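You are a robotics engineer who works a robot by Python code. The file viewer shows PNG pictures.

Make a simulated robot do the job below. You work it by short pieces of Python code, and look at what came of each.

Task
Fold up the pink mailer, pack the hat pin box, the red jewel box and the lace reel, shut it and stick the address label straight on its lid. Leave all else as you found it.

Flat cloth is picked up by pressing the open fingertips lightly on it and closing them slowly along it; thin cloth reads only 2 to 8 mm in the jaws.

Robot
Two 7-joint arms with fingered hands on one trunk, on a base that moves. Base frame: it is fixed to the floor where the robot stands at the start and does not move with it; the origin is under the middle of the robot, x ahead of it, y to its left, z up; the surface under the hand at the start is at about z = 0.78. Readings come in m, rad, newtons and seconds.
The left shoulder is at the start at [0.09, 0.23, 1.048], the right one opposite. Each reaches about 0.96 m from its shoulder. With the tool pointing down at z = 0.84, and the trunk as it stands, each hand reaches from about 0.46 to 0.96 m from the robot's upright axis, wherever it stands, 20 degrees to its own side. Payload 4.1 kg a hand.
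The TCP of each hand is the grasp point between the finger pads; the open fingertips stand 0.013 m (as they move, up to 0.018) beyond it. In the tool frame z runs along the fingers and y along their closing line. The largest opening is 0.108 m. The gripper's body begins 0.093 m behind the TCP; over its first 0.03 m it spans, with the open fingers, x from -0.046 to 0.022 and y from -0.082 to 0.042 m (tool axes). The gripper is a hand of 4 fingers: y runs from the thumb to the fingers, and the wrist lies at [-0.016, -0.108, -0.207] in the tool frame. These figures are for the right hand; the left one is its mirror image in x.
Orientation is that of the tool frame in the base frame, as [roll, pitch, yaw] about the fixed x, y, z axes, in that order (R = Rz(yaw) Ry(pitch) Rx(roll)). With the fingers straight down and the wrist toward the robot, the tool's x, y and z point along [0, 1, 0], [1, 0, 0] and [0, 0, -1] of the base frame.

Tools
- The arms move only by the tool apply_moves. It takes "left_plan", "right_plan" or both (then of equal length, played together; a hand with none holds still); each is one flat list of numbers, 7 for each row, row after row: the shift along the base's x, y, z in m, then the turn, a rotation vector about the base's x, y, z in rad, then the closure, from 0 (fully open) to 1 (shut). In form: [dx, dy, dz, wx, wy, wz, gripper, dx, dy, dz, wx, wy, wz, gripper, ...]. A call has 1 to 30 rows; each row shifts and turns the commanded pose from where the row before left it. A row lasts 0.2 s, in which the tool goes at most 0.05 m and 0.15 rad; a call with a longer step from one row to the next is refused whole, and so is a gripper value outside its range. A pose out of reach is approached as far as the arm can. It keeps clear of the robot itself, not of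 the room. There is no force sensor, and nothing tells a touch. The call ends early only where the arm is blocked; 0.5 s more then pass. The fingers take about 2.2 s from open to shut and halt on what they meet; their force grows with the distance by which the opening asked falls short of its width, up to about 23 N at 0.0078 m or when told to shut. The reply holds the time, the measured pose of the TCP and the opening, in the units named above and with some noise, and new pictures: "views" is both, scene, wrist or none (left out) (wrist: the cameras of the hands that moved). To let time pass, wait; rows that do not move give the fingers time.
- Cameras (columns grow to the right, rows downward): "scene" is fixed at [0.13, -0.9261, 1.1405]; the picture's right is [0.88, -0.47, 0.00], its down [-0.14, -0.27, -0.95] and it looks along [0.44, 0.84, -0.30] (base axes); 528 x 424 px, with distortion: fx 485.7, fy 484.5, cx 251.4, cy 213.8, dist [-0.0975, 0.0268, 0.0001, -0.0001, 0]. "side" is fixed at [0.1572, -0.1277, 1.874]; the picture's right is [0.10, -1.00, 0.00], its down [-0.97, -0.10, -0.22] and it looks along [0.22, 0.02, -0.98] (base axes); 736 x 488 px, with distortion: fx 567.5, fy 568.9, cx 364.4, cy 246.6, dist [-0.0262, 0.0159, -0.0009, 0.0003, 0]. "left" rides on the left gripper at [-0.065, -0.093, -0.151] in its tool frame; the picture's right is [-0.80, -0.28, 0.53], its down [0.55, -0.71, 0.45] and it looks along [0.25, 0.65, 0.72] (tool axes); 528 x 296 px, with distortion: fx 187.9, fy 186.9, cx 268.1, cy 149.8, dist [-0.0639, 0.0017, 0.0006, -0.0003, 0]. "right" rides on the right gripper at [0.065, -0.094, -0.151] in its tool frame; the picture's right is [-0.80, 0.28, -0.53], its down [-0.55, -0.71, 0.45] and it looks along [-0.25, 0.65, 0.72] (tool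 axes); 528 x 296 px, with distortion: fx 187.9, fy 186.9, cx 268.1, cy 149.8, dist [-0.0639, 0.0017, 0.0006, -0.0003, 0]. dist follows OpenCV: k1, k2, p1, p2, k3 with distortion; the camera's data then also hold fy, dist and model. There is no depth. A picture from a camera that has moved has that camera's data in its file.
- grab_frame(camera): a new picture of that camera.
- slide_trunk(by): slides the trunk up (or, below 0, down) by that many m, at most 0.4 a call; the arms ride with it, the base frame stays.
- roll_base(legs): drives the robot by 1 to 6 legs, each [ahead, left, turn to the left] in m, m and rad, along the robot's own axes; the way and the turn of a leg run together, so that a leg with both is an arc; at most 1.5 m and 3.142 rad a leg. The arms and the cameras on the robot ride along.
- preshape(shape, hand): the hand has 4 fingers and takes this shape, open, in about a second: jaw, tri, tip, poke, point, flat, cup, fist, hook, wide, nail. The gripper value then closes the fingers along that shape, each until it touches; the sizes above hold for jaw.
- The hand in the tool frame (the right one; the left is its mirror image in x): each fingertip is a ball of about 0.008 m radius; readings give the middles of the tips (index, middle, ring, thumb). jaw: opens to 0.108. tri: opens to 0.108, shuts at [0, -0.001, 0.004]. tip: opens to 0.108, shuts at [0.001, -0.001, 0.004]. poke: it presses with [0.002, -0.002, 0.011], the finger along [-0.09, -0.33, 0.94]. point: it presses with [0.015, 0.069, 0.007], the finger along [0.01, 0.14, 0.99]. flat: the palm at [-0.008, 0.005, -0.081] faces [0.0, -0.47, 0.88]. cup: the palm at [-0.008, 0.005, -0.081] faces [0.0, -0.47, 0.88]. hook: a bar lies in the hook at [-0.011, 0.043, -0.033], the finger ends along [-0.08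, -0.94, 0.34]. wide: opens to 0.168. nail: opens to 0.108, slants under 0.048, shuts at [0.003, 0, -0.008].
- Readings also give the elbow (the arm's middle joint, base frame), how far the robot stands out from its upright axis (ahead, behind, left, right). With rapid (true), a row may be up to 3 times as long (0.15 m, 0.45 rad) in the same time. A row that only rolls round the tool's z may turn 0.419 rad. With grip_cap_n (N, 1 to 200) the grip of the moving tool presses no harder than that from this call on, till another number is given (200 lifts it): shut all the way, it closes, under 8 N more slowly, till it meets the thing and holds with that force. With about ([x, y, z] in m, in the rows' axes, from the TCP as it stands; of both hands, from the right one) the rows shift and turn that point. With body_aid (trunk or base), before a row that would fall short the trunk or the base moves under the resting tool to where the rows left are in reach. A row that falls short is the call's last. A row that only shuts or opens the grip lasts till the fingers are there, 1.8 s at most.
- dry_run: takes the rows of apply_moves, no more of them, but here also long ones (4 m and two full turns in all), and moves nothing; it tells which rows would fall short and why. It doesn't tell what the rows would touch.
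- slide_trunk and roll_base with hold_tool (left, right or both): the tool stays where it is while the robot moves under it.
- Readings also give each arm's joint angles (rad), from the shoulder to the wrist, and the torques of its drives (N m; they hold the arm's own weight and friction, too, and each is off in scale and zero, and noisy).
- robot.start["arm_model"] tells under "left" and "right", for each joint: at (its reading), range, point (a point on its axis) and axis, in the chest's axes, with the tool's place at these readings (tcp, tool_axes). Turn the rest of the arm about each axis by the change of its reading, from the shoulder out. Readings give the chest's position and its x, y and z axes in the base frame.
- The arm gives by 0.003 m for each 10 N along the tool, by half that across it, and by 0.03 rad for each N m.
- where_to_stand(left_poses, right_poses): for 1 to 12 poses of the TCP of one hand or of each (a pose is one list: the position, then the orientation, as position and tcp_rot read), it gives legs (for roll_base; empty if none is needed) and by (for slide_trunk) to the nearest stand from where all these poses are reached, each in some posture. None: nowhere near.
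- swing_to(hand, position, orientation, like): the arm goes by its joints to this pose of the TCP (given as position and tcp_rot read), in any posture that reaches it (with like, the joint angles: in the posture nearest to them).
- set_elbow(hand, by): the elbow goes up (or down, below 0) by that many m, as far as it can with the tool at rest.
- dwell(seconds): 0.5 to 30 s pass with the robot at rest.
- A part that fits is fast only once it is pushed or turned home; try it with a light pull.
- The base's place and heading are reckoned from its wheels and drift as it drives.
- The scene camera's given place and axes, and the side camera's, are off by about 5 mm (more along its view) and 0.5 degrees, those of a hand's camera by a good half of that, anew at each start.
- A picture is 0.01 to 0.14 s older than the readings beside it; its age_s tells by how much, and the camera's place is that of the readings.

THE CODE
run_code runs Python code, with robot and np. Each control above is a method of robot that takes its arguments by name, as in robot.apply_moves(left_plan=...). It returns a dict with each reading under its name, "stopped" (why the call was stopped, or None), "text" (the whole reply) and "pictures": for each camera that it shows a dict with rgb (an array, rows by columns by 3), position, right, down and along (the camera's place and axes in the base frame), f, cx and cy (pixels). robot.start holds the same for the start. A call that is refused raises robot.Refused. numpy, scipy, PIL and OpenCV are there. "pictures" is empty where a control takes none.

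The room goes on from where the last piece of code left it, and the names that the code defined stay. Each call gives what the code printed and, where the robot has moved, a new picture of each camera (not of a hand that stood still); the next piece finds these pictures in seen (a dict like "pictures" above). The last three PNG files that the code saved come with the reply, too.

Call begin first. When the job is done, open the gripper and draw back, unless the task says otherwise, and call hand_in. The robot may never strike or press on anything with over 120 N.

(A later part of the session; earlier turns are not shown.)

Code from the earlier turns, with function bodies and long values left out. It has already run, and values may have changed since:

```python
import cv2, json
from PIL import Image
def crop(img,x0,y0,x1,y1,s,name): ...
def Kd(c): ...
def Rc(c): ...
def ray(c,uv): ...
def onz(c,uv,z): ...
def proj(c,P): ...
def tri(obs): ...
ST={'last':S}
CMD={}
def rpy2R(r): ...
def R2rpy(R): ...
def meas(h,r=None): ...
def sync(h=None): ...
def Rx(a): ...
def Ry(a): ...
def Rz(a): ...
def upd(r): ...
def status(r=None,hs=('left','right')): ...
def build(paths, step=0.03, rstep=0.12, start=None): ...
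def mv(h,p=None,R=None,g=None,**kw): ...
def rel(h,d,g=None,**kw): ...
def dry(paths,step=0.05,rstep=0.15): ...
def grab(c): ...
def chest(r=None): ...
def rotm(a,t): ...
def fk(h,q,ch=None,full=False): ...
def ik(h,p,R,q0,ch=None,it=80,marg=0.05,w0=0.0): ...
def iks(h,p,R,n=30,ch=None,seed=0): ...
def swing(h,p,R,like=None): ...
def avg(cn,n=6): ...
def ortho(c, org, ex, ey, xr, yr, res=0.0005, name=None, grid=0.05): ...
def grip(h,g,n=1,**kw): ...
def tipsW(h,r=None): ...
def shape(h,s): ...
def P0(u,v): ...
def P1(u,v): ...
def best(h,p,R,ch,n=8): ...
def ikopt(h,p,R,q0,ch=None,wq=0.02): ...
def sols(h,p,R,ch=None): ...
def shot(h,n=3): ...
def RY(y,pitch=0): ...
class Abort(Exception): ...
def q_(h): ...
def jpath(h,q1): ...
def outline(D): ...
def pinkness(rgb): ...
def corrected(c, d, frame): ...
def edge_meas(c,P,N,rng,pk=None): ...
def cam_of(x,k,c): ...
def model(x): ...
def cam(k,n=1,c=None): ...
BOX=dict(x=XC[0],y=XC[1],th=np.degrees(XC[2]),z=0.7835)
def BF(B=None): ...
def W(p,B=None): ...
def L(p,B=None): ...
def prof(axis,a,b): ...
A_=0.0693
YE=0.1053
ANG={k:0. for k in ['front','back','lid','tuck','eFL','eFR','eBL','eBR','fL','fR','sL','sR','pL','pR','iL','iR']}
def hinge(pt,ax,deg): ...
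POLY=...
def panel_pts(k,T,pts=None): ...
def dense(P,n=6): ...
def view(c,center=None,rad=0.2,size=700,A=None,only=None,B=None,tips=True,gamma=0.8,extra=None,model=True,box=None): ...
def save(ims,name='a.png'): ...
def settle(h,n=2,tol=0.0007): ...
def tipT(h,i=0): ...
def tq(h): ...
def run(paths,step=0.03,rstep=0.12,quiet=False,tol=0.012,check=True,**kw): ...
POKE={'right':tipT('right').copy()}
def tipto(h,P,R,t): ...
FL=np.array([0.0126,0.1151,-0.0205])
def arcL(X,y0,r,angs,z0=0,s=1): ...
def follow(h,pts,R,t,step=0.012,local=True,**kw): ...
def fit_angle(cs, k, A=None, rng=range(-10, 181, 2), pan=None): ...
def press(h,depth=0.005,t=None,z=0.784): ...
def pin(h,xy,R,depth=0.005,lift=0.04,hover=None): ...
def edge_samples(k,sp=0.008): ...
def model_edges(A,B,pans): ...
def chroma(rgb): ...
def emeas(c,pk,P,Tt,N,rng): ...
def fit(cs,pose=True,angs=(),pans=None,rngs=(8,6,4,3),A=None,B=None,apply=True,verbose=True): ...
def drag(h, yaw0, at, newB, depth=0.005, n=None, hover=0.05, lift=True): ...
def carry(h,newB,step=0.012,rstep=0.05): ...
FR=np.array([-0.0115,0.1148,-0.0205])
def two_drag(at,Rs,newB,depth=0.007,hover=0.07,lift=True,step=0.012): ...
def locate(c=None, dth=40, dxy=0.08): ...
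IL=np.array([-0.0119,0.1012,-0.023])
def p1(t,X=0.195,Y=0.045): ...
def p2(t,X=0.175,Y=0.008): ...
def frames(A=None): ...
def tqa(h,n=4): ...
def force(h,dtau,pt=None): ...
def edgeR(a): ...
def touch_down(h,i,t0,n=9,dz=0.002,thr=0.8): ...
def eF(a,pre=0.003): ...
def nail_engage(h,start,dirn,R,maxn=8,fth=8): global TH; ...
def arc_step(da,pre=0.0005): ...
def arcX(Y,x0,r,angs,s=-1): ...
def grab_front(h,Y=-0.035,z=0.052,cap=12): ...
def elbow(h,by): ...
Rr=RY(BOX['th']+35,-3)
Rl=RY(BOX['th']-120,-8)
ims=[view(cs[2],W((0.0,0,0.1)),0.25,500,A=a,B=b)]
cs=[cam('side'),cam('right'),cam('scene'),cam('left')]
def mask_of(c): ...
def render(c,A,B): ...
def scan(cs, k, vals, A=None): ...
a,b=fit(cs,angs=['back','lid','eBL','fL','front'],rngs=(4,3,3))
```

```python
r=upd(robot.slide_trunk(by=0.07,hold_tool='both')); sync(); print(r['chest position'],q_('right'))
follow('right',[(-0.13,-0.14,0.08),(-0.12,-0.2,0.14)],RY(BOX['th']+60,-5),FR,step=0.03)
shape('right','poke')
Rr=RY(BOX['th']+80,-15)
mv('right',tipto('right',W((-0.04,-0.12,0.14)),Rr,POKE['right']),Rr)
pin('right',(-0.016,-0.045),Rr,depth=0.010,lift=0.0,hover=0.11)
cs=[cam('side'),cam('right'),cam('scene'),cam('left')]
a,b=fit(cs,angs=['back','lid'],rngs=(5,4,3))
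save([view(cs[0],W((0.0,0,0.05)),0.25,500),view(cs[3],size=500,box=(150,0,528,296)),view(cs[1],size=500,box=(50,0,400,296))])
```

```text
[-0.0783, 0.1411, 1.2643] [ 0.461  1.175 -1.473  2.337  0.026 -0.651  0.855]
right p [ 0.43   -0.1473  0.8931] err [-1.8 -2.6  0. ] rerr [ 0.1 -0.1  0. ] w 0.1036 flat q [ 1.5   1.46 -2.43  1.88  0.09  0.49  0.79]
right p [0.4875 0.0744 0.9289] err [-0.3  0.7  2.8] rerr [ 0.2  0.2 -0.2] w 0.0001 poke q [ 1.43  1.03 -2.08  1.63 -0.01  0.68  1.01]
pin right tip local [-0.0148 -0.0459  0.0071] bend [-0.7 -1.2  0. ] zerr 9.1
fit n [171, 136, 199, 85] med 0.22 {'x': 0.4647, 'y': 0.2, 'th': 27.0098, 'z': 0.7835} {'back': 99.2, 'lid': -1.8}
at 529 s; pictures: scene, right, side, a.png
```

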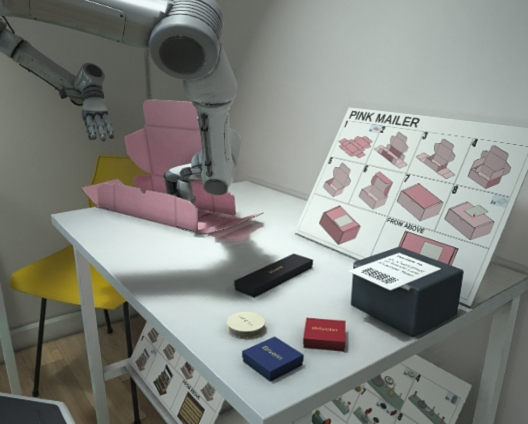

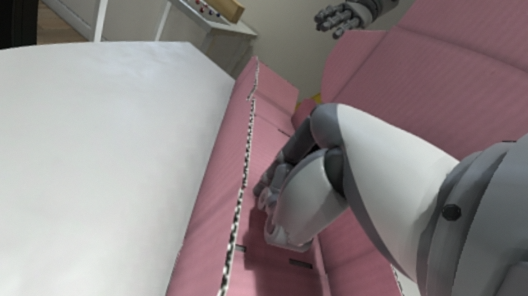

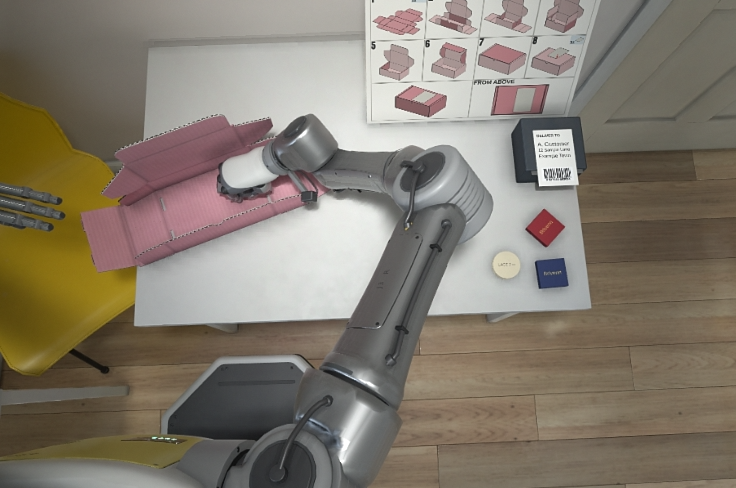

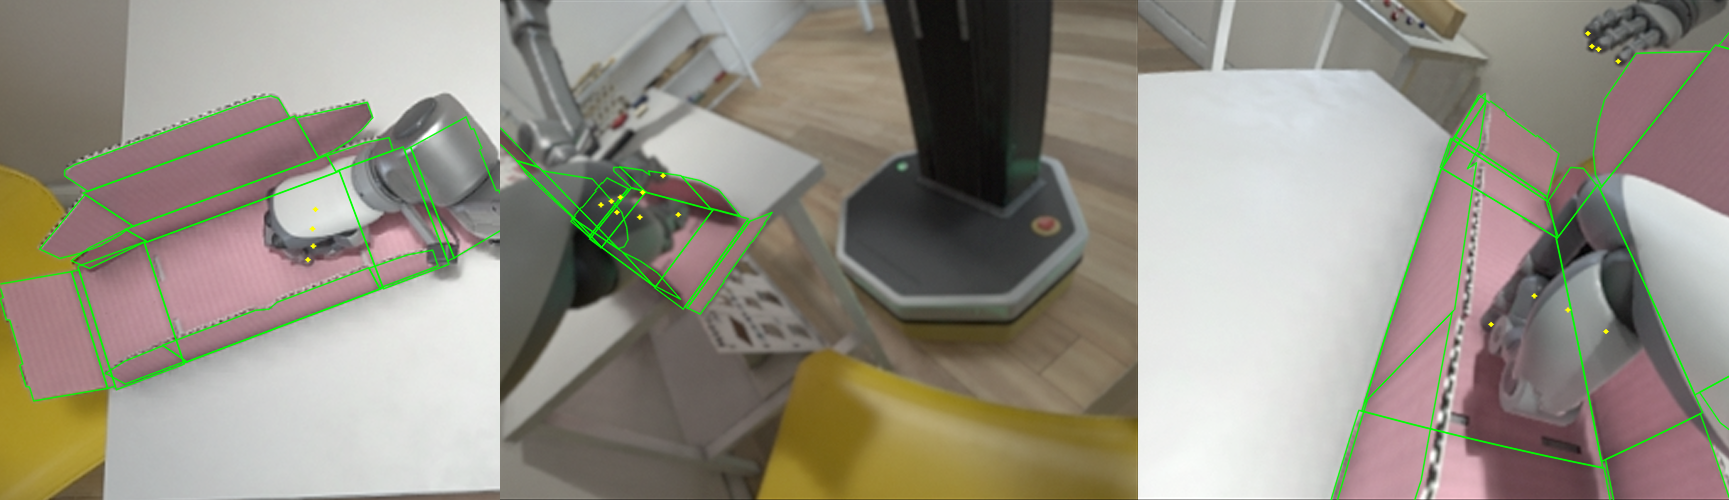

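```python
ANG['front']=92.5
Rl=RY(BOX['th']-50,-5); RL=np.array([0.0348,0.1045,-0.0262])
follow('left',[(-0.05,0.17,0.14),(0.0,0.06,0.13),(0.035,0.05,0.128)],Rl,RL,step=0.025,quiet=True); settle('left')
for X in (0.068,0.080,0.092):
    follow('left',[(X,0.05,0.128)],Rl,RL,step=0.01,quiet=True)
    follow('left',[(0.03,0.05,0.128)],Rl,RL,step=0.012,quiet=True)
    cs=[cam('side'),cam('right'),cam('scene')]
    scan([cs[0],cs[2]],'back',np.arange(80,104))
    a,b=fit(cs,angs=['back','lid'],rngs=(4,3))
    if a['back']<94.5: break
save([view(cs[0],W((0.0,0,0.05)),0.25,500),view(cs[2],W((0.0,0,0.1)),0.25,500)])
```

```text
fit n [180, 160, 179] med 0.27 {'x': 0.4654, 'y': 0.2002, 'th': 27.0357, 'z': 0.7835} {'back': 87.8, 'lid': -3.5}
at 539 s; pictures: scene, left, side, a.png
```

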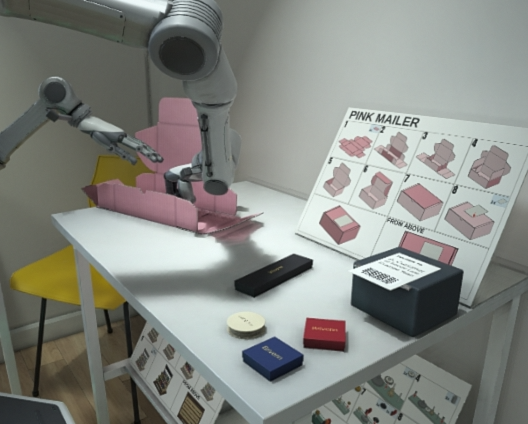

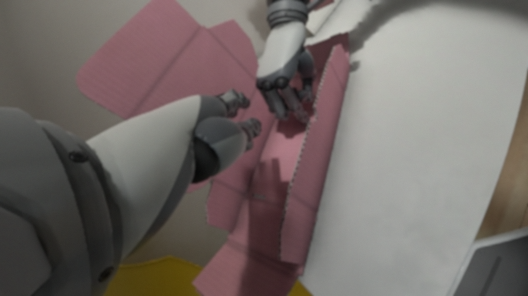

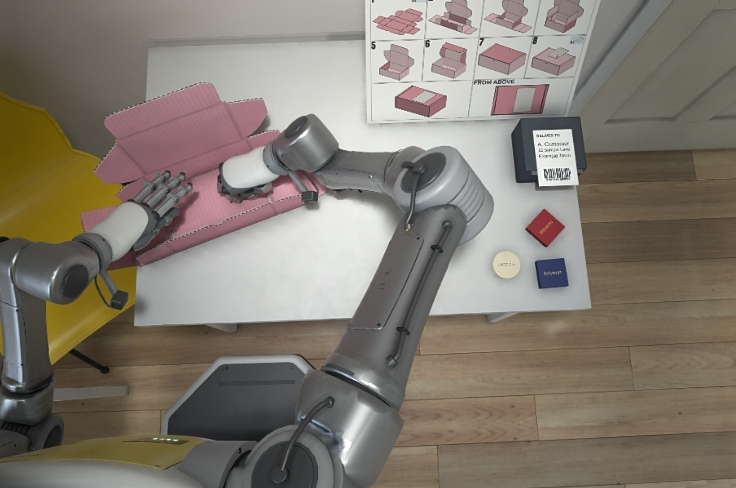

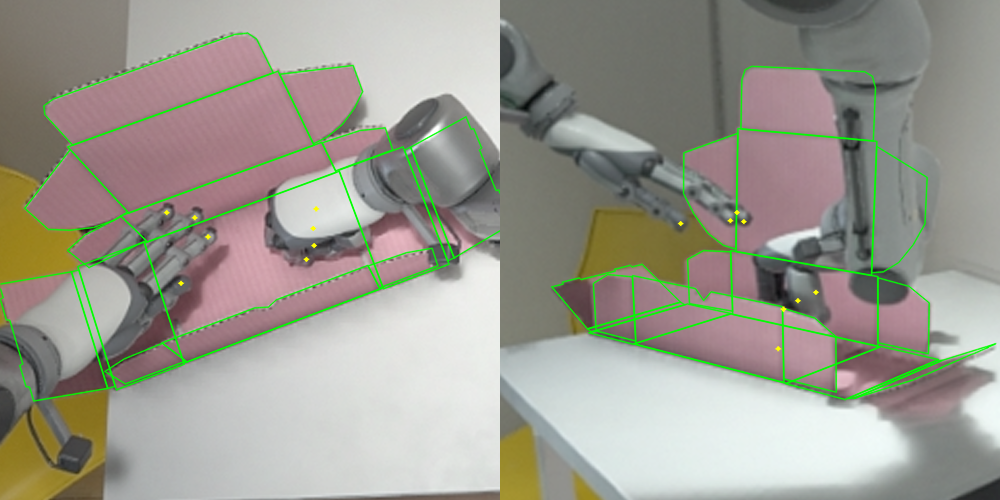

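```python
follow('left',[(-0.04,0.16,0.15),(0.0,0.26,0.15)],Rl,RL,step=0.03,quiet=True)
shape('left','point'); print(ST['last']['left_fingertips'])
PT={'left':tipT('left').copy()}; PT['right']=PT['left']*[-1,1,1]
def earpt(sx,sy,phi,r,z,o=0.011):
    # sx=+1 back, -1 front; sy=+1 left, -1 right
    f=np.radians(phi); return np.array([sx*(A_-r*np.sin(f)+o*np.cos(f)),sy*(YE+r*np.cos(f)+o*np.sin(f)),z])
def wps(h,lst,t): return [(tipto(h,W(p),RY(BOX['th']+y,pt),t),RY(BOX['th']+y,pt)) for p,y,pt in lst]
run({'left':wps('left',[((0.09,0.21,0.09),-92,-8),((0.09,0.19,0.03),-92,-8),((0.088,0.155,0.028),-92,-8)],PT['left'])},step=0.025); settle('left')
lst=[(earpt(1,1,f,0.048,z),y,-8) for f,z,y in [(5,.028,-92),(20,.028,-90),(35,.027,-87),(50,.025,-83),(65,.022,-78),(80,.018,-73),(90,.016,-70)]]
run({'left':wps('left',lst,PT['left'])},step=0.008,rstep=0.06)
print(L(tipsW('left'))[0],tipT('left'))
cs=[cam('side'),cam('right'),cam('scene'),cam('left')]
a,b=fit(cs[:3],angs=['back','lid'],A={'eBL':90},rngs=(6,4,3))
save([view(cs[0],W((0.0,0.08,0.05)),0.15,500),view(cs[3],size=500,box=(150,0,450,250)),view(cs[1],size=500,box=(150,0,400,200))])
```

```text
[[-0.0154, 0.0683, 0.0], [0.0111, -0.0083, -0.0573], [0.0263, -0.0108, -0.0661], [-0.0112, 0.0357, -0.0286]]
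left p [0.4587 0.4487 0.8019] err [ 0.   2.7 -0.1] rerr [0.2 0.2 0.1] w 0.0 point q [ 0.3   0.4   0.07  1.34 -2.    1.47  1.82]
left p [0.3929 0.3711 0.7907] err [0.4 0.3 0.7] rerr [ 0.1 -0.3 -0.1] w 0.0 point q [ 0.01  0.25  0.04  1.79 -2.29  1.28  2.26]
[0.0215 0.1164 0.0168] [-0.0154  0.0683  0.    ]
fit n [190, 131, 186] med 0.20 {'x': 0.4648, 'y': 0.2002, 'th': 27.0247, 'z': 0.7835} {'back': 93.4, 'lid': -2.1}
at 552 s; pictures: scene, right, left, side, a.png
```

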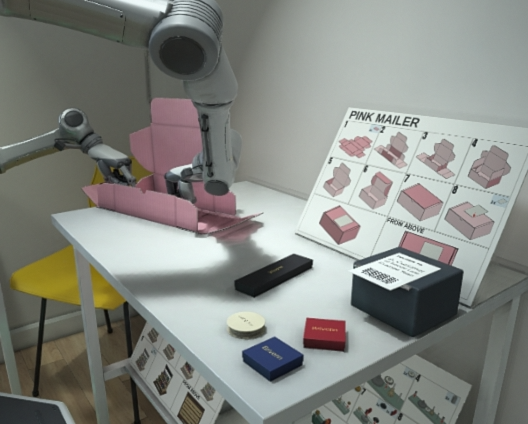

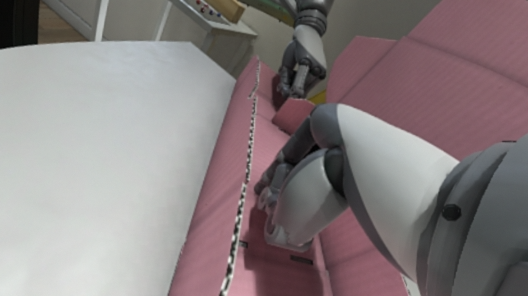

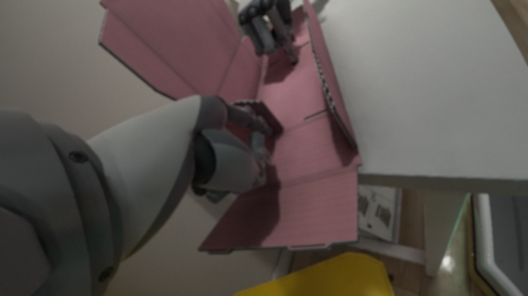

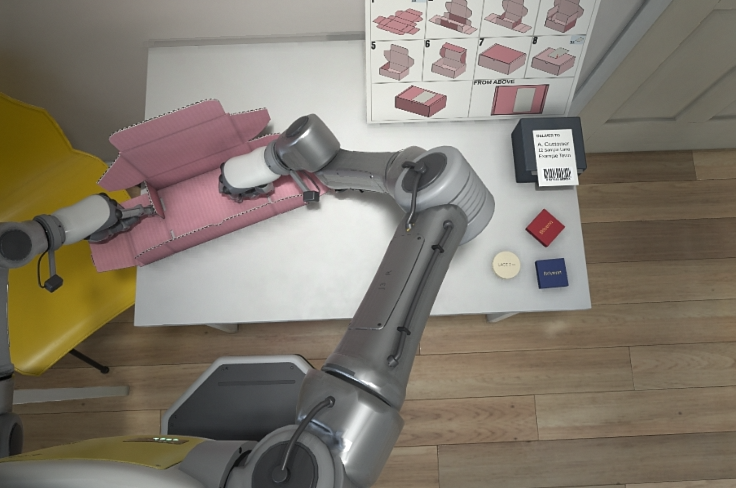

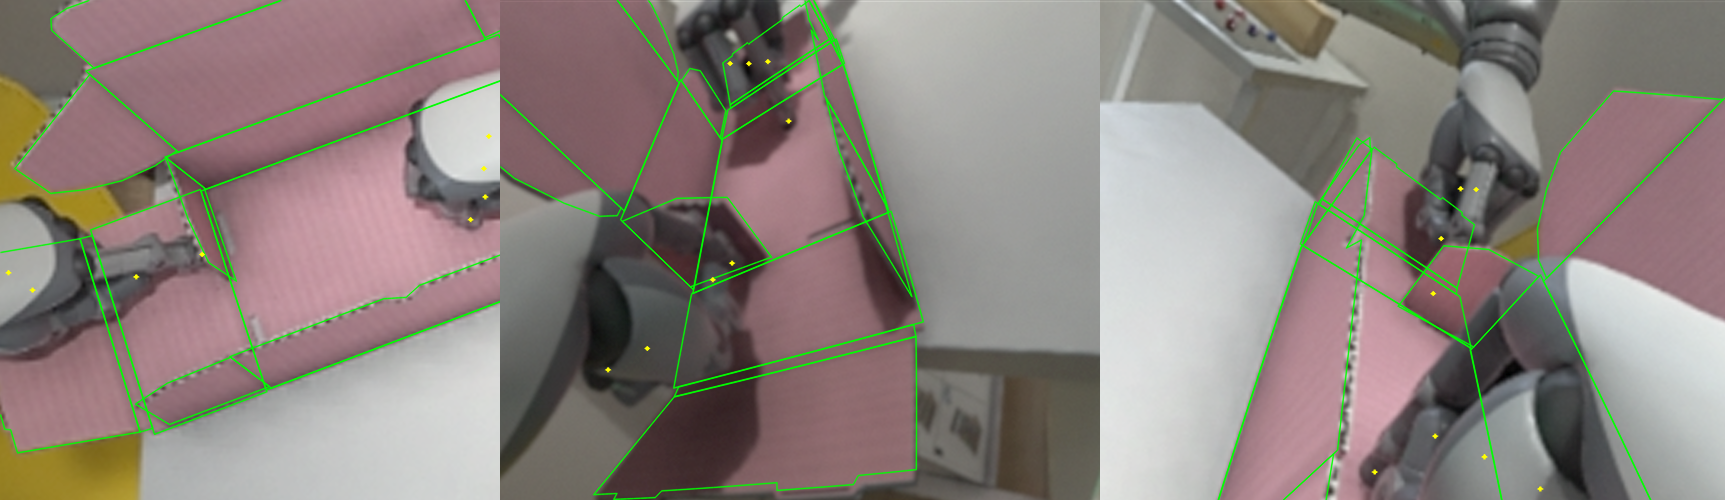

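```python
lst=[((0.026,0.110,0.015),-68,-8),((0.026,0.098,0.014),-65,-8),((0.025,0.086,0.014),-62,-8),((0.024,0.074,0.014),-60,-8)]
run({'left':wps('left',lst,PT['left'])},step=0.006,rstep=0.06)
print(L(tipsW('left'))[0],tipT('left'))
cs=[cam('side'),cam('right'),cam('scene'),cam('left')]
a,b=fit(cs[:3],angs=['back','lid'],A={'eBL':135},rngs=(6,4,3))
ims=[view(cs[0],W((0.0,0.08,0.05)),0.12,500)]
lst=[(earpt(1,1,f,r,z),y,-8) for f,r,z,y in [(125,.056,.014,-62),(112,.056,.014,-65),(100,.056,.014,-68),(88,.056,.016,-70),(72,.055,.025,-74)]]+[((0.01,0.17,0.05),-80,-8)]
run({'left':wps('left',lst,PT['left'])},step=0.01,rstep=0.06,quiet=True)
cs=[cam('side'),cam('right'),cam('scene'),cam('left')]
scan([cs[0],cs[2]],'back',np.arange(70,100))
a,b=fit(cs[:3],angs=['back','lid'],A={'eBL':90},rngs=(4,3))
print(fit_angle([cs[0],cs[3]],'eBL',rng=range(60,120)))
save(ims+[view(cs[0],W((0.0,0.08,0.05)),0.12,500),view(cs[3],size=500,box=(150,0,450,250))])
```

```text
left p [0.4032 0.3253 0.7865] err [-1.  -1.5 -1.5] rerr [ 0.3 -0.  -0.2] w 0.0 point q [ 0.    0.21 -0.08  1.86 -2.5   1.17  2.54]
[0.0222 0.073  0.0123] [-0.0154  0.0683  0.    ]
fit n [175, 131, 192] med 0.20 {'x': 0.4649, 'y': 0.2002, 'th': 27.0145, 'z': 0.7835} {'back': 93.0, 'lid': -1.5}
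fit n [199, 134, 185] med 0.19 {'x': 0.4648, 'y': 0.2005, 'th': 26.9845, 'z': 0.7835} {'back': 92.4, 'lid': -2.1}
(86, array([94, 84]))
at 558 s; pictures: scene, left, side, a.png
```

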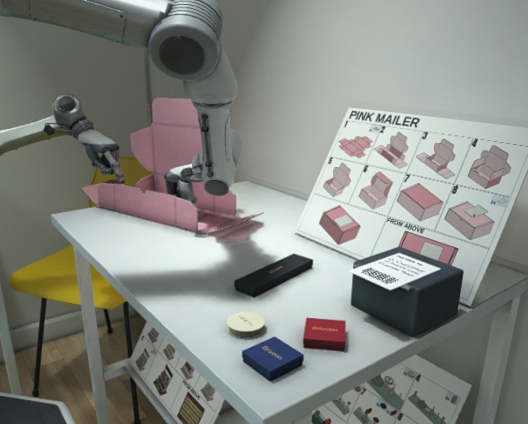

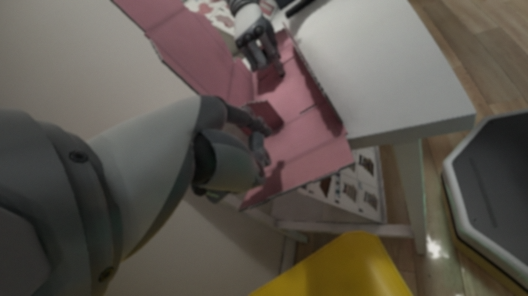

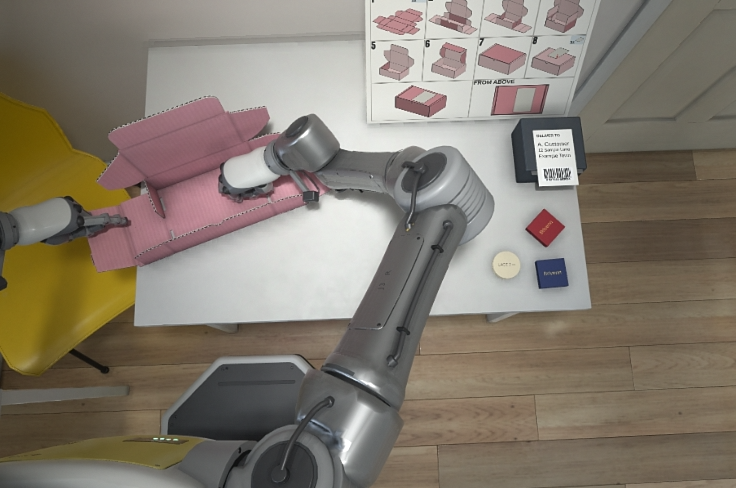

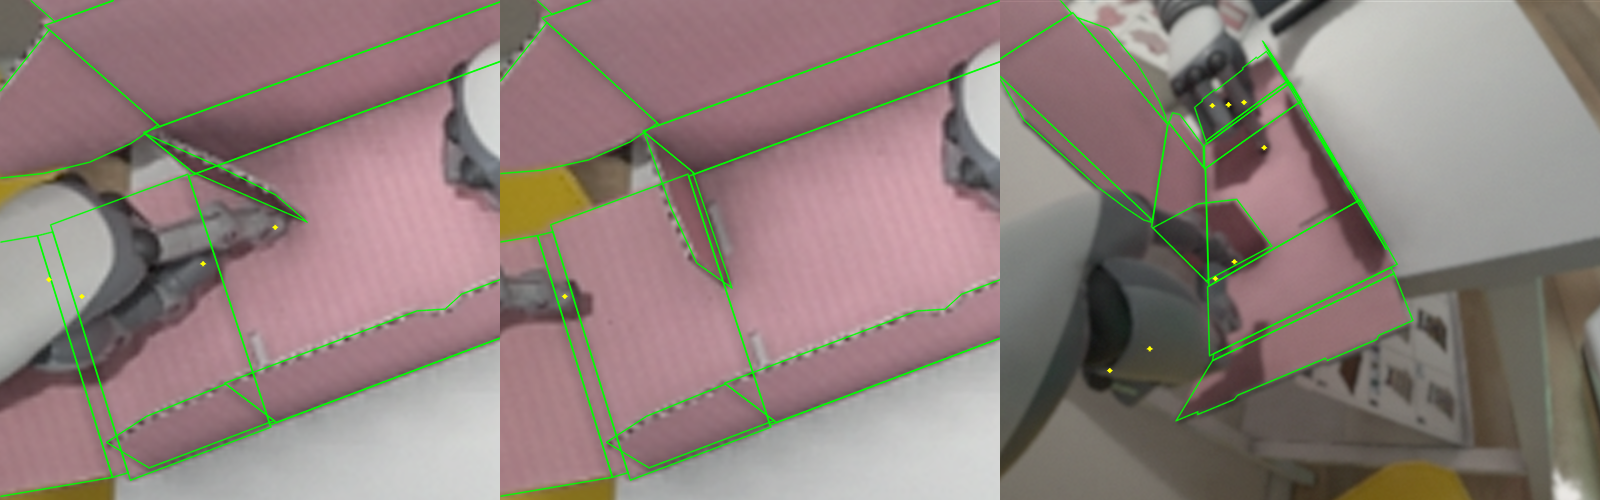

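```python
ANG['eBL']=89
run({'left':wps('left',[((0.0,0.21,0.09),-85,-8),((-0.09,0.21,0.09),-85,-8),((-0.09,0.19,0.03),-85,-8),((-0.088,0.155,0.028),-85,-8)],PT['left'])},step=0.025); settle('left')
lst=[(earpt(-1,1,f,0.046,z),y,-8) for f,z,y in [(5,.028,-85),(20,.028,-85),(35,.027,-85),(50,.025,-85),(65,.022,-85),(80,.018,-85),(90,.016,-85)]]
lst+=[((-0.026,0.110,0.015),-85,-8),((-0.026,0.098,0.014),-85,-8),((-0.025,0.086,0.014),-85,-8),((-0.024,0.073,0.014),-85,-8)]
run({'left':wps('left',lst,PT['left'])},step=0.007,rstep=0.06)
print(L(tipsW('left'))[0],tipT('left'))
cs=[cam('side')]
ims=[view(cs[0],W((0.0,0.08,0.05)),0.12,500,A={'eFL':136})]
lst=[(earpt(-1,1,f,r,z),y,-8) for f,r,z,y in [(125,.056,.014,-85),(112,.056,.014,-85),(100,.056,.014,-85),(88,.056,.016,-85),(72,.055,.025,-85)]]+[((-0.01,0.17,0.05),-85,-8),((-0.01,0.27,0.10),-85,-8)]
run({'left':wps('left',lst,PT['left'])},step=0.01,rstep=0.06,quiet=True)
cs=[cam('side'),cam('right'),cam('scene'),cam('left')]
a,b=fit(cs[:3],angs=['back','lid'],A={'eFL':90},rngs=(4,3))
print(fit_angle([cs[0],cs[3]],'eFL',rng=range(60,120)))
save(ims+[view(cs[0],W((0.0,0.08,0.05)),0.12,500),view(cs[3],size=500,box=(150,0,450,250))])
```

```text
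left p [0.2943 0.3637 0.8036] err [ 1.  -0.5  1.6] rerr [ 0.  -0.3 -0.2] w 0.1037 point q [-0.13  0.45 -0.08  1.95 -2.06  1.29  2.15]
left p [0.3868 0.3212 0.785 ] err [-0.7  1.  -3. ] rerr [-0.3  0.4  0.4] w 0.1037 point q [ 0.09  0.34 -0.15  1.71 -2.16  1.26  2.18]
[-0.0236  0.0742  0.0111] [-0.0154  0.0683  0.    ]
fit n [194, 115, 166] med 0.12 {'x': 0.4662, 'y': 0.2029, 'th': 25.795, 'z': 0.7835} {'back': 92.5, 'lid': -2.2}
(96, array([96, 94]))
at 572 s; pictures: scene, left, side, a.png
```

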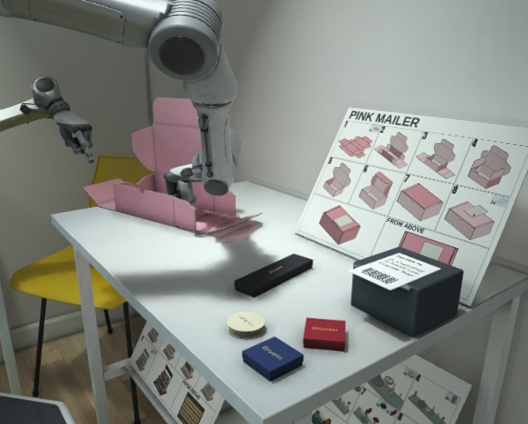

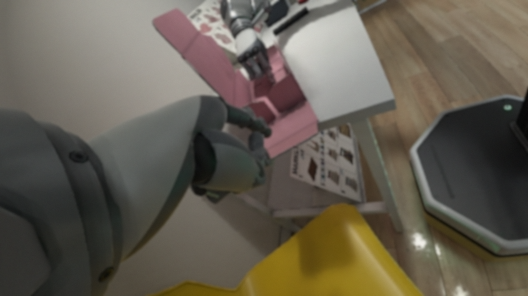

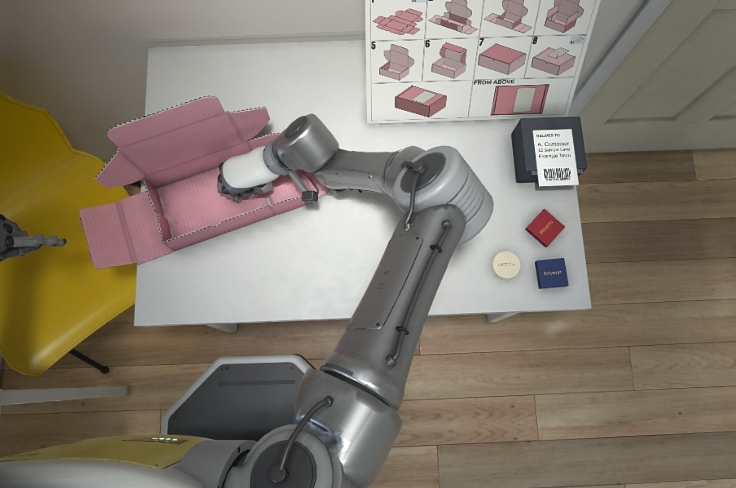

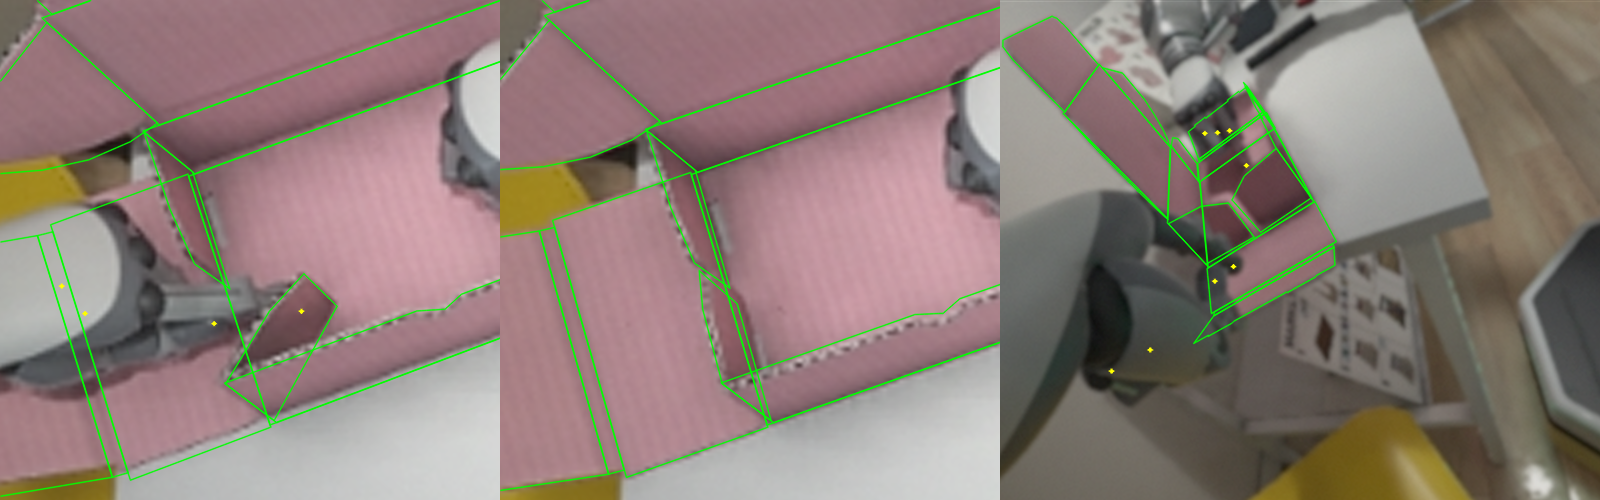

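```python
ANG['eFL']=94
cs=[cam('side',2),cam('right',2),cam('scene',2),cam('left',2)]
print('front',fit_angle([cs[0],cs[1]],'front',rng=np.arange(84,100,0.5),pan=['front','eFR']))
run({'left':wps('left',[((-0.02,0.2,0.16),-65,-15),((0.015,0.145,0.16),-60,-15)],PT['left'])},step=0.025,quiet=True); settle('left')
run({'left':wps('left',[((0.05,0.145,0.158),-60,-15),((0.105,0.147,0.155),-60,-15),((0.02,0.145,0.16),-60,-15)],PT['left'])},step=0.012,quiet=True)
cs=[cam('side',2),cam('right',2),cam('scene',2),cam('left',2)]
scan([cs[0],cs[2]],'back',np.arange(70,100))
a,b=fit(cs[:3],angs=['back','lid','fL'],A={'fL':15},rngs=(6,4,3))
print(panel_pts('fL',frames()).round(4))
save([view(cs[0],W((0.03,0.05,0.08)),0.2,600),view(cs[2],W((0.0,0,0.12)),0.22,600)])
```

```text
front (89, array([89. , 91.5]))
fit n [194, 122, 164] med 0.12 {'x': 0.4661, 'y': 0.203, 'th': 25.7416, 'z': 0.7835} {'back': 84.7, 'lid': -3.5, 'fL': 17.7}
[[0.0764 0.097  0.0754]
 [0.0724 0.1113 0.079 ]
 [0.0685 0.1294 0.0918]
 [0.0664 0.1456 0.1123]
 [0.0659 0.158  0.1347]
 [0.0728 0.158  0.1791]
 [0.0958 0.097  0.2009]]
at 579 s; pictures: scene, left, side, a.png
```

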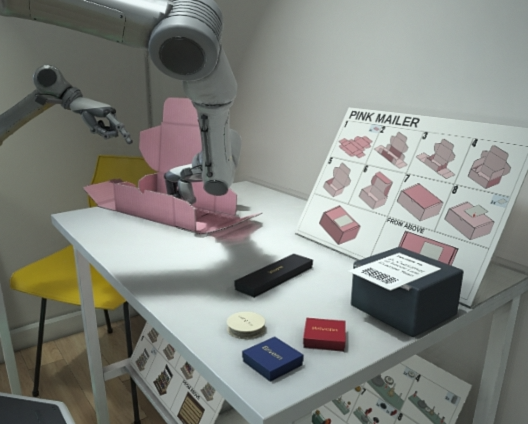

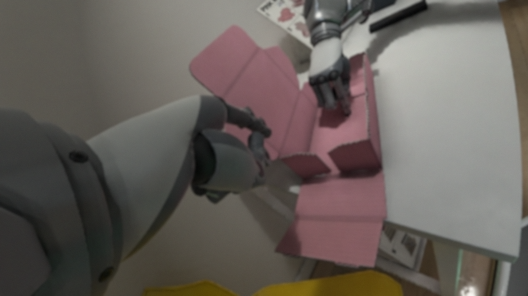

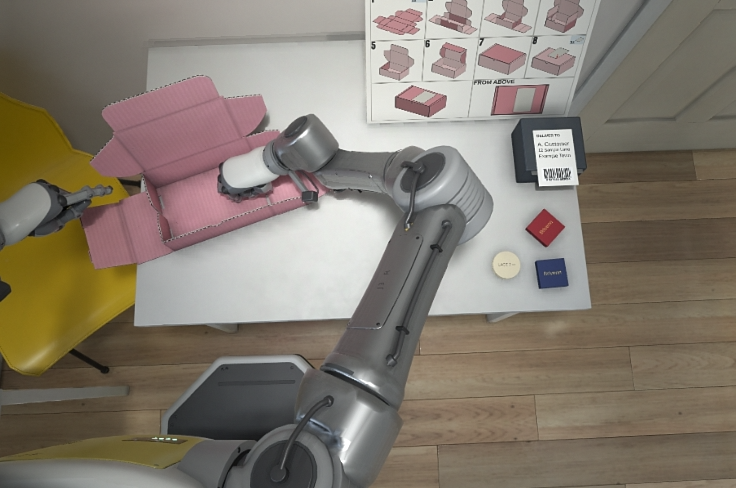

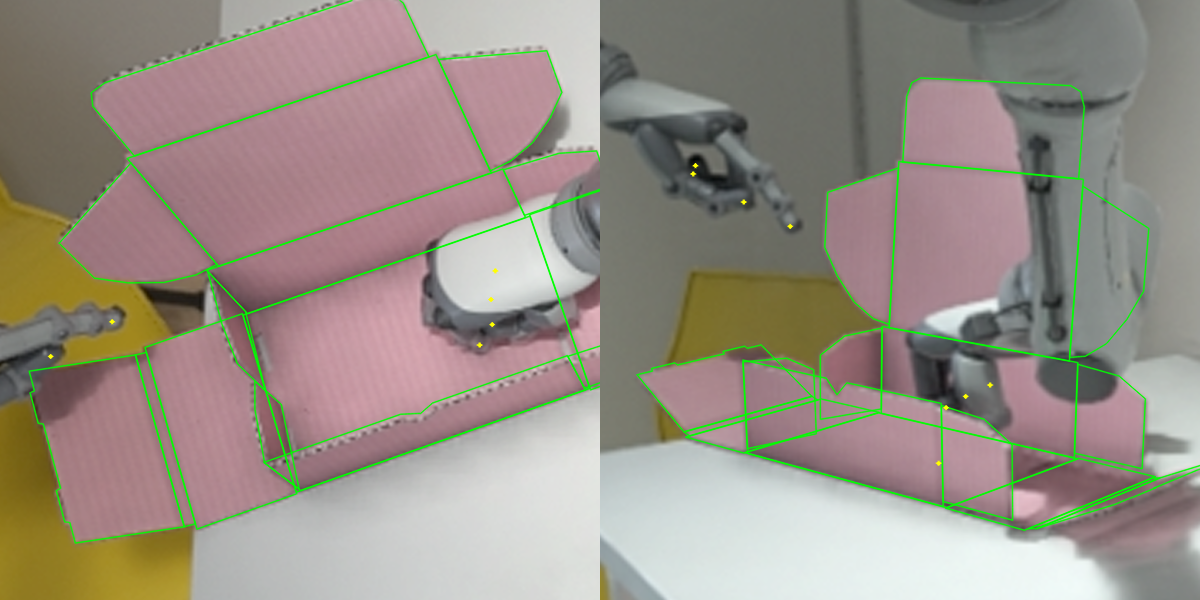

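```python
run({'left':wps('left',[((0.06,0.145,0.158),-60,-15),((0.11,0.149,0.152),-60,-15),((0.135,0.15,0.143),-60,-15),((0.02,0.145,0.16),-60,-15)],PT['left'])},step=0.012,quiet=True)
run({'left':wps('left',[((-0.03,0.09,0.13),-95,0),((-0.045,0.055,0.10),-100,0),((-0.045,0.055,0.062),-100,0)],PT['left'])},step=0.02,quiet=True); settle('left')
print(L(tipsW('left')))
run({'left':wps('left',[((-0.064,0.055,0.062),-100,0),((-0.045,0.055,0.062),-100,0),((-0.04,0.06,0.11),-100,0),((-0.02,0.25,0.15),-90,0)],PT['left'])},step=0.012,quiet=True)
cs=[cam('side',2),cam('right',2),cam('scene',2),cam('left',2)]
scan([cs[0],cs[2]],'back',np.arange(70,100))
a,b=fit(cs[:3],angs=['back','lid','fL'],A={'fL':15},rngs=(6,4,3))
print(panel_pts('fL',frames())[:,0].round(4))
ANG['front']=89
save([view(cs[0],W((0.0,0.05,0.05)),0.13,700),view(cs[1],size=700,box=(150,0,400,296))])
```

```text
[[-0.0433  0.0553  0.0627]
 [-0.0047  0.1247  0.1225]
 [ 0.0108  0.1248  0.1282]
 [-0.0341  0.0855  0.0907]]
fit n [195, 123, 166] med 0.12 {'x': 0.4661, 'y': 0.203, 'th': 25.7352, 'z': 0.7835} {'back': 75.1, 'lid': -3.9, 'fL': 17.9}
[0.0889 0.0855 0.0838 0.0853 0.0886 0.1031 0.1297]
at 594 s; pictures: scene, left, side, a.png
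```

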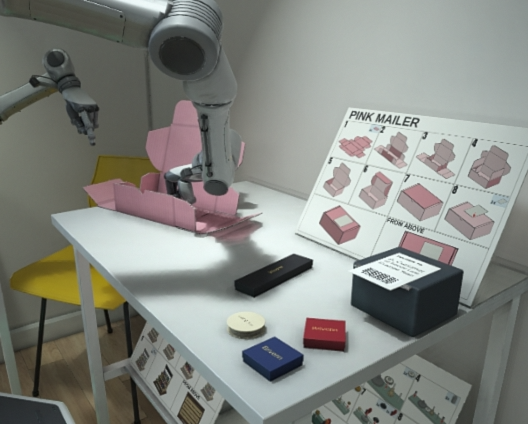

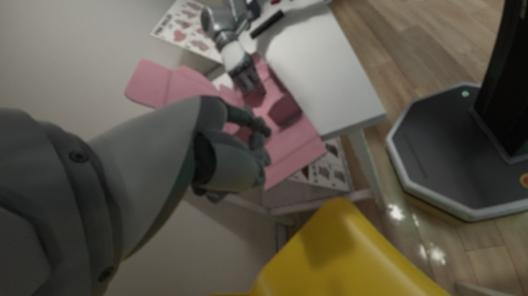

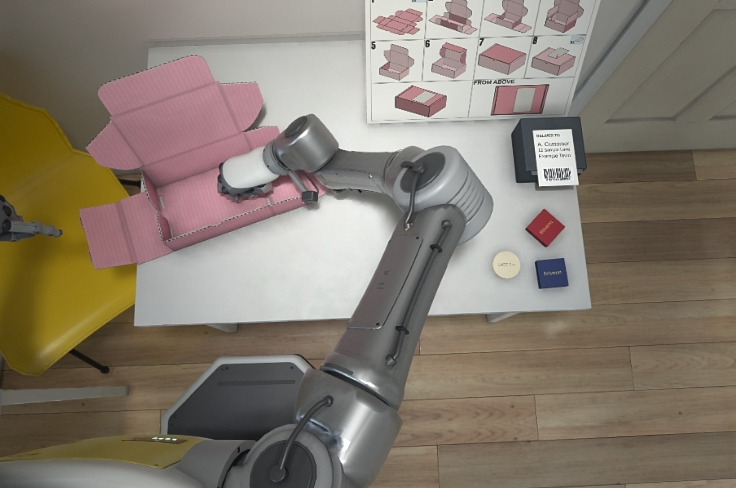

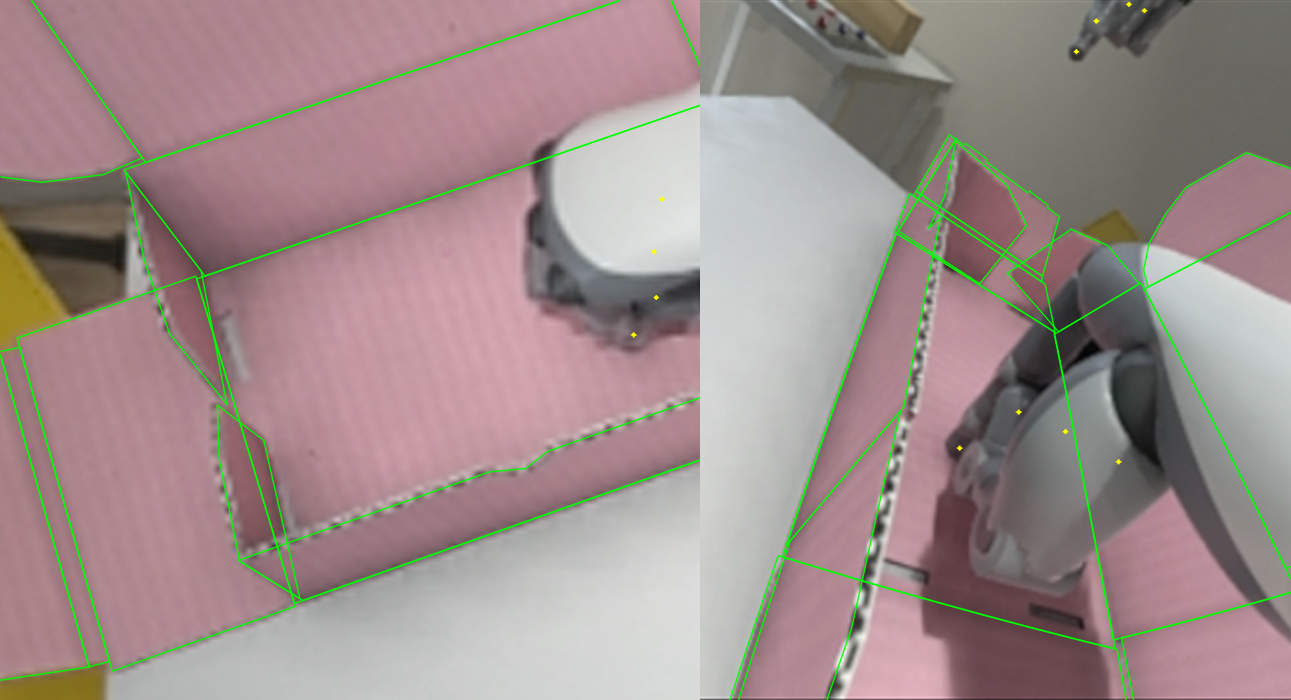

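```python
run({'left':wps('left',[((0.12,0.22,0.16),-95,-15),((0.122,0.148,0.155),-95,-15)],PT['left'])},step=0.025,quiet=True); settle('left')
run({'left':wps('left',[((0.075,0.148,0.16),-95,-15),((0.11,0.15,0.16),-95,-15),((0.10,0.22,0.16),-95,-15)],PT['left'])},step=0.012,quiet=True)
run({'left':wps('left',[((-0.03,0.2,0.14),-95,0),((-0.045,0.055,0.11),-100,0),((-0.047,0.055,0.062),-100,0)],PT['left'])},step=0.025,quiet=True); settle('left')
run({'left':wps('left',[((-0.066,0.055,0.062),-100,0)],PT['left'])},step=0.008,quiet=True); print(L(tipsW('left'))[0])
run({'left':wps('left',[((-0.045,0.055,0.062),-100,0),((-0.04,0.06,0.11),-100,0),((-0.02,0.27,0.15),-90,0)],PT['left'])},step=0.015,quiet=True)
cs=[cam('side',2),cam('right',2),cam('scene',2),cam('left',2)]
scan([cs[0],cs[2]],'back',np.arange(70,100))
a,b=fit(cs[:3],angs=['back','lid','fL'],rngs=(6,4,3))
print(panel_pts('fL',frames())[:,0].round(4))
save([view(cs[0],W((0.0,0.05,0.05)),0.13,700),view(cs[1],size=700,box=(150,0,400,296))])
```

```text
[-0.0654  0.0552  0.061 ]
fit n [193, 123, 169] med 0.14 {'x': 0.4657, 'y': 0.2024, 'th': 25.6867, 'z': 0.7835} {'back': 84.9, 'lid': -2.4, 'fL': 20.7}
[0.0761 0.0712 0.0661 0.0628 0.0611 0.067  0.0927]
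at 612 s; pictures: scene, left, side, a.png
```

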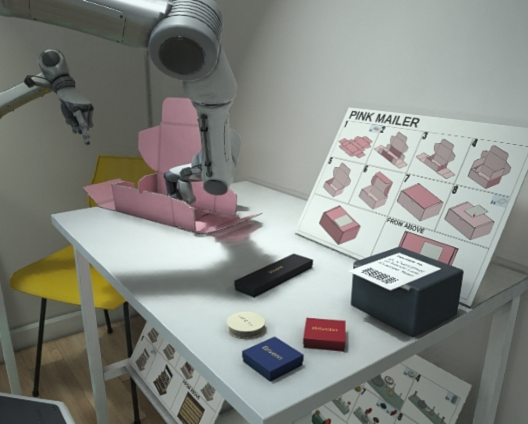

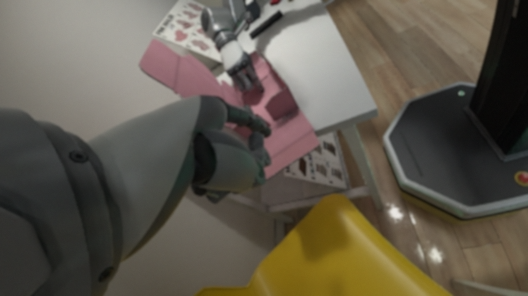

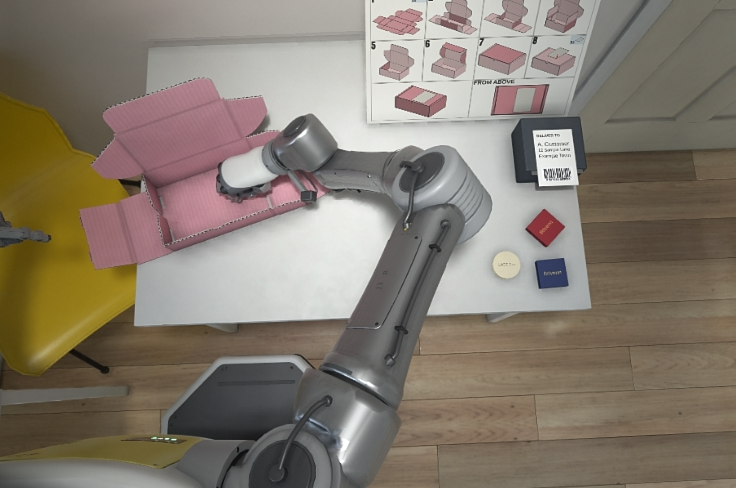

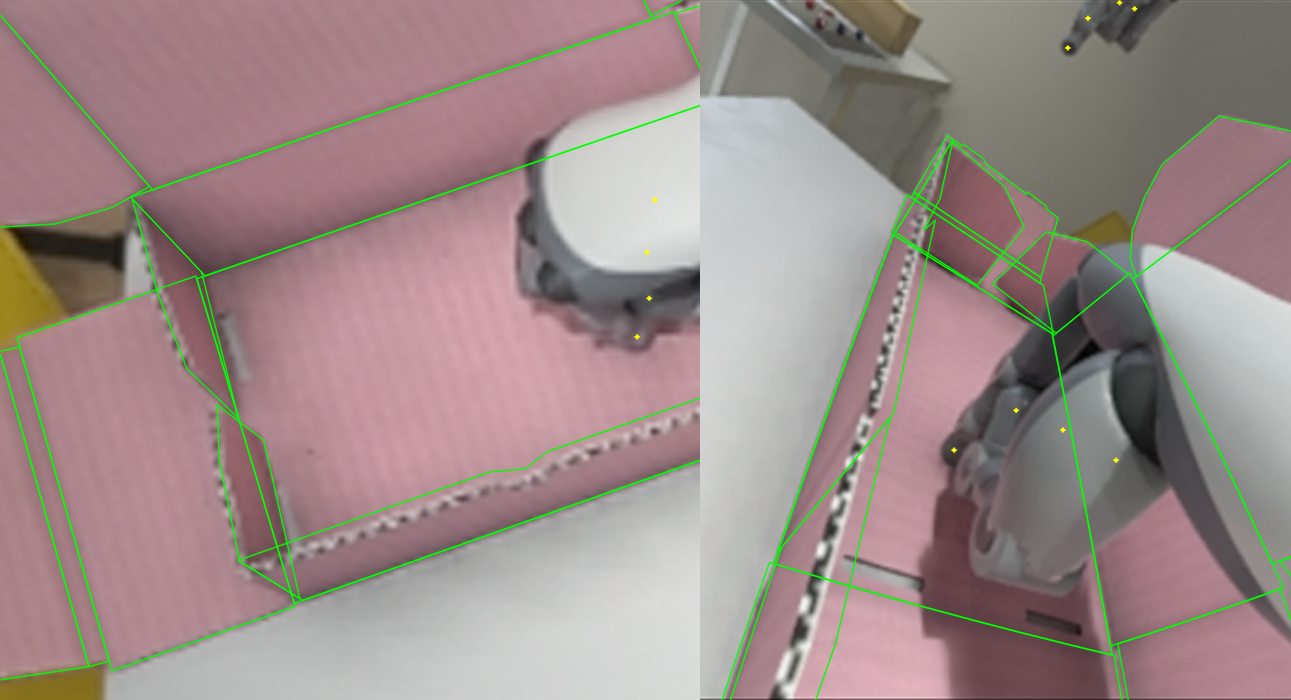

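```python
ANG['front']=85
run({'left':wps('left',[((-0.0,0.2,0.16),-65,-15),((0.03,0.145,0.158),-60,-15)],PT['left'])},step=0.025,quiet=True); settle('left')
run({'left':wps('left',[((0.074,0.146,0.156),-60,-15),((0.03,0.145,0.16),-60,-15),((0.0,0.30,0.13),-85,-5)],PT['left'])},step=0.012,quiet=True)
shape('left','flat')
cs=[cam('side',2),cam('right',2),cam('scene',2),cam('left',2)]
scan([cs[0],cs[2]],'back',np.arange(70,100))
a,b=fit(cs[:3],angs=['back','lid','fL',('pL','iL')],rngs=(6,4,3))
print(panel_pts('fL',frames())[:,0].round(4))
print(L(tipsW('right')), meas('right')[0][2]-CMD['right'][0][2],tipT('right'))
```

```text
fit n [197, 129, 167] med 0.12 {'x': 0.466, 'y': 0.2025, 'th': 25.7177, 'z': 0.7835} {'back': 81.2, 'lid': -3.0, 'fL': 20.4, 'pL': 15.7, 'iL': 15.7}
[0.081  0.0765 0.0725 0.0708 0.0709 0.0801 0.107 ]
[[-0.0136 -0.0468  0.0061]
 [-0.0043 -0.0693  0.0578]
 [ 0.0116 -0.0788  0.0643]
 [-0.0197 -0.0652  0.0515]] 0.008011296440890048 [0.0023 0.0031 0.0038]
at 623 s; pictures: scene, right, left, side
```

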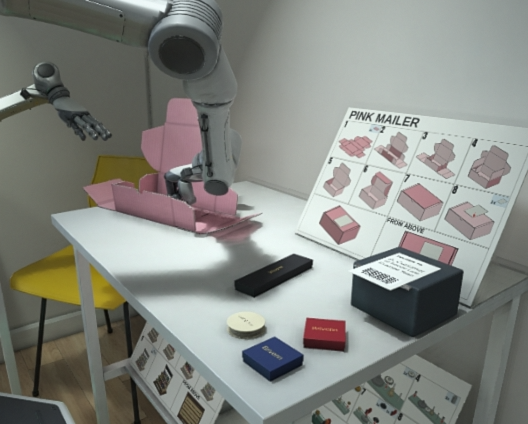

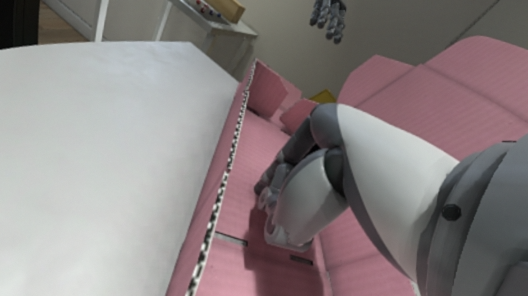

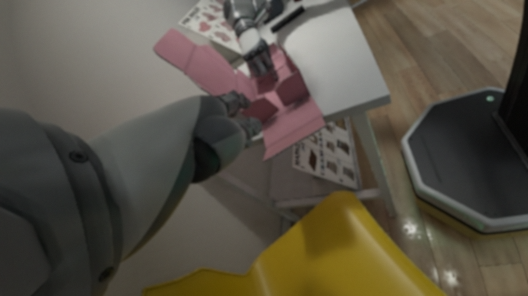

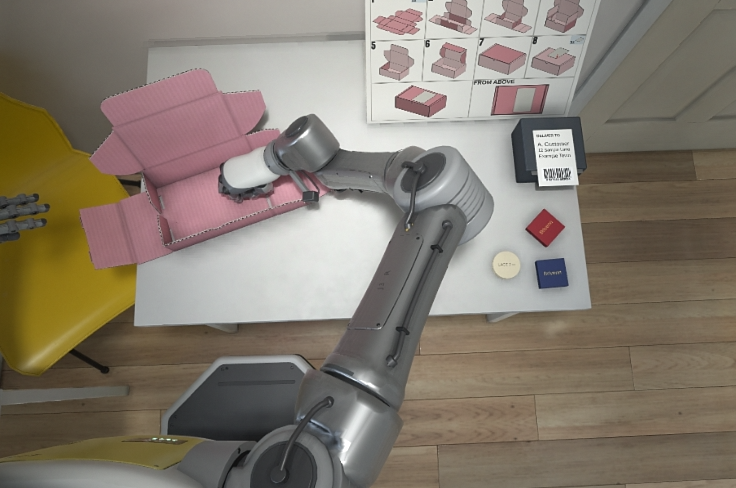

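```python
def side_pt(n,s,beta,rho,o=0.0105,X=0.0):
    sg=1 if n=='L' else -1
    T=frames({'s'+n:s,'p'+n:beta/2,'i'+n:beta/2}); return panel_pts('i'+n,T,[(X,sg*(0.189+rho),-o)])[0]
lst=[((0.0,0.30,0.05),-90,0),((0.0,0.28,0.014),-90,0),((0.0,0.245,0.013),-90,0)]
run({'left':wps('left',lst,FL)},step=0.02,quiet=True); settle('left')
lst=[(side_pt('L',s,b,0.04),-90,0) for s,b in [(0,33),(12,40),(25,44),(40,46),(55,48),(65,50)]]
run({'left':wps('left',lst,FL)},step=0.01)
cs=[cam('side'),cam('right'),cam('scene'),cam('left')]
ANG.update(sL=65,pL=25,iL=25)
ims=[view(cs[0],W((0.0,0.1,0.08)),0.15,500),view(cs[1],size=500,box=(170,0,400,200))]
lst=[(side_pt('L',s,b,0.04),-90,0) for s,b in [(75,50),(84,52),(91,56)]]
run({'left':wps('left',lst,FL)},step=0.008)
cs=[cam('side'),cam('right'),cam('scene'),cam('left')]
ANG.update(sL=90,pL=28,iL=28); print(L(tipsW('left')))
ims2=[view(cs[0],W((0.0,0.1,0.08)),0.15,500),view(cs[1],size=500,box=(170,0,400,200))]
Image.fromarray(np.vstack([np.hstack(ims),np.hstack(ims2)])).save('a.png')
```

```text
left p [0.3475 0.4184 0.8768] err [ 0.2 -1.3 -0.4] rerr [ 0.1 -0.3  0.4] w 0.1038 flat q [ 0.14  0.57 -0.03  1.89 -1.99  1.56  2.25]
left p [0.3698 0.3684 0.8742] err [-1.9 -0.8  1.3] rerr [ 0.1 -0.2  0.5] w 0.1038 flat q [ 0.21  0.49 -0.11  1.88 -2.09  1.55  2.33]
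[[-0.0277  0.0873  0.1162]
 [-0.0024  0.0761  0.1111]
 [ 0.0208  0.085   0.1167]
 [-0.0283  0.1375  0.121 ]]
at 634 s; pictures: scene, left, side, a.png
```

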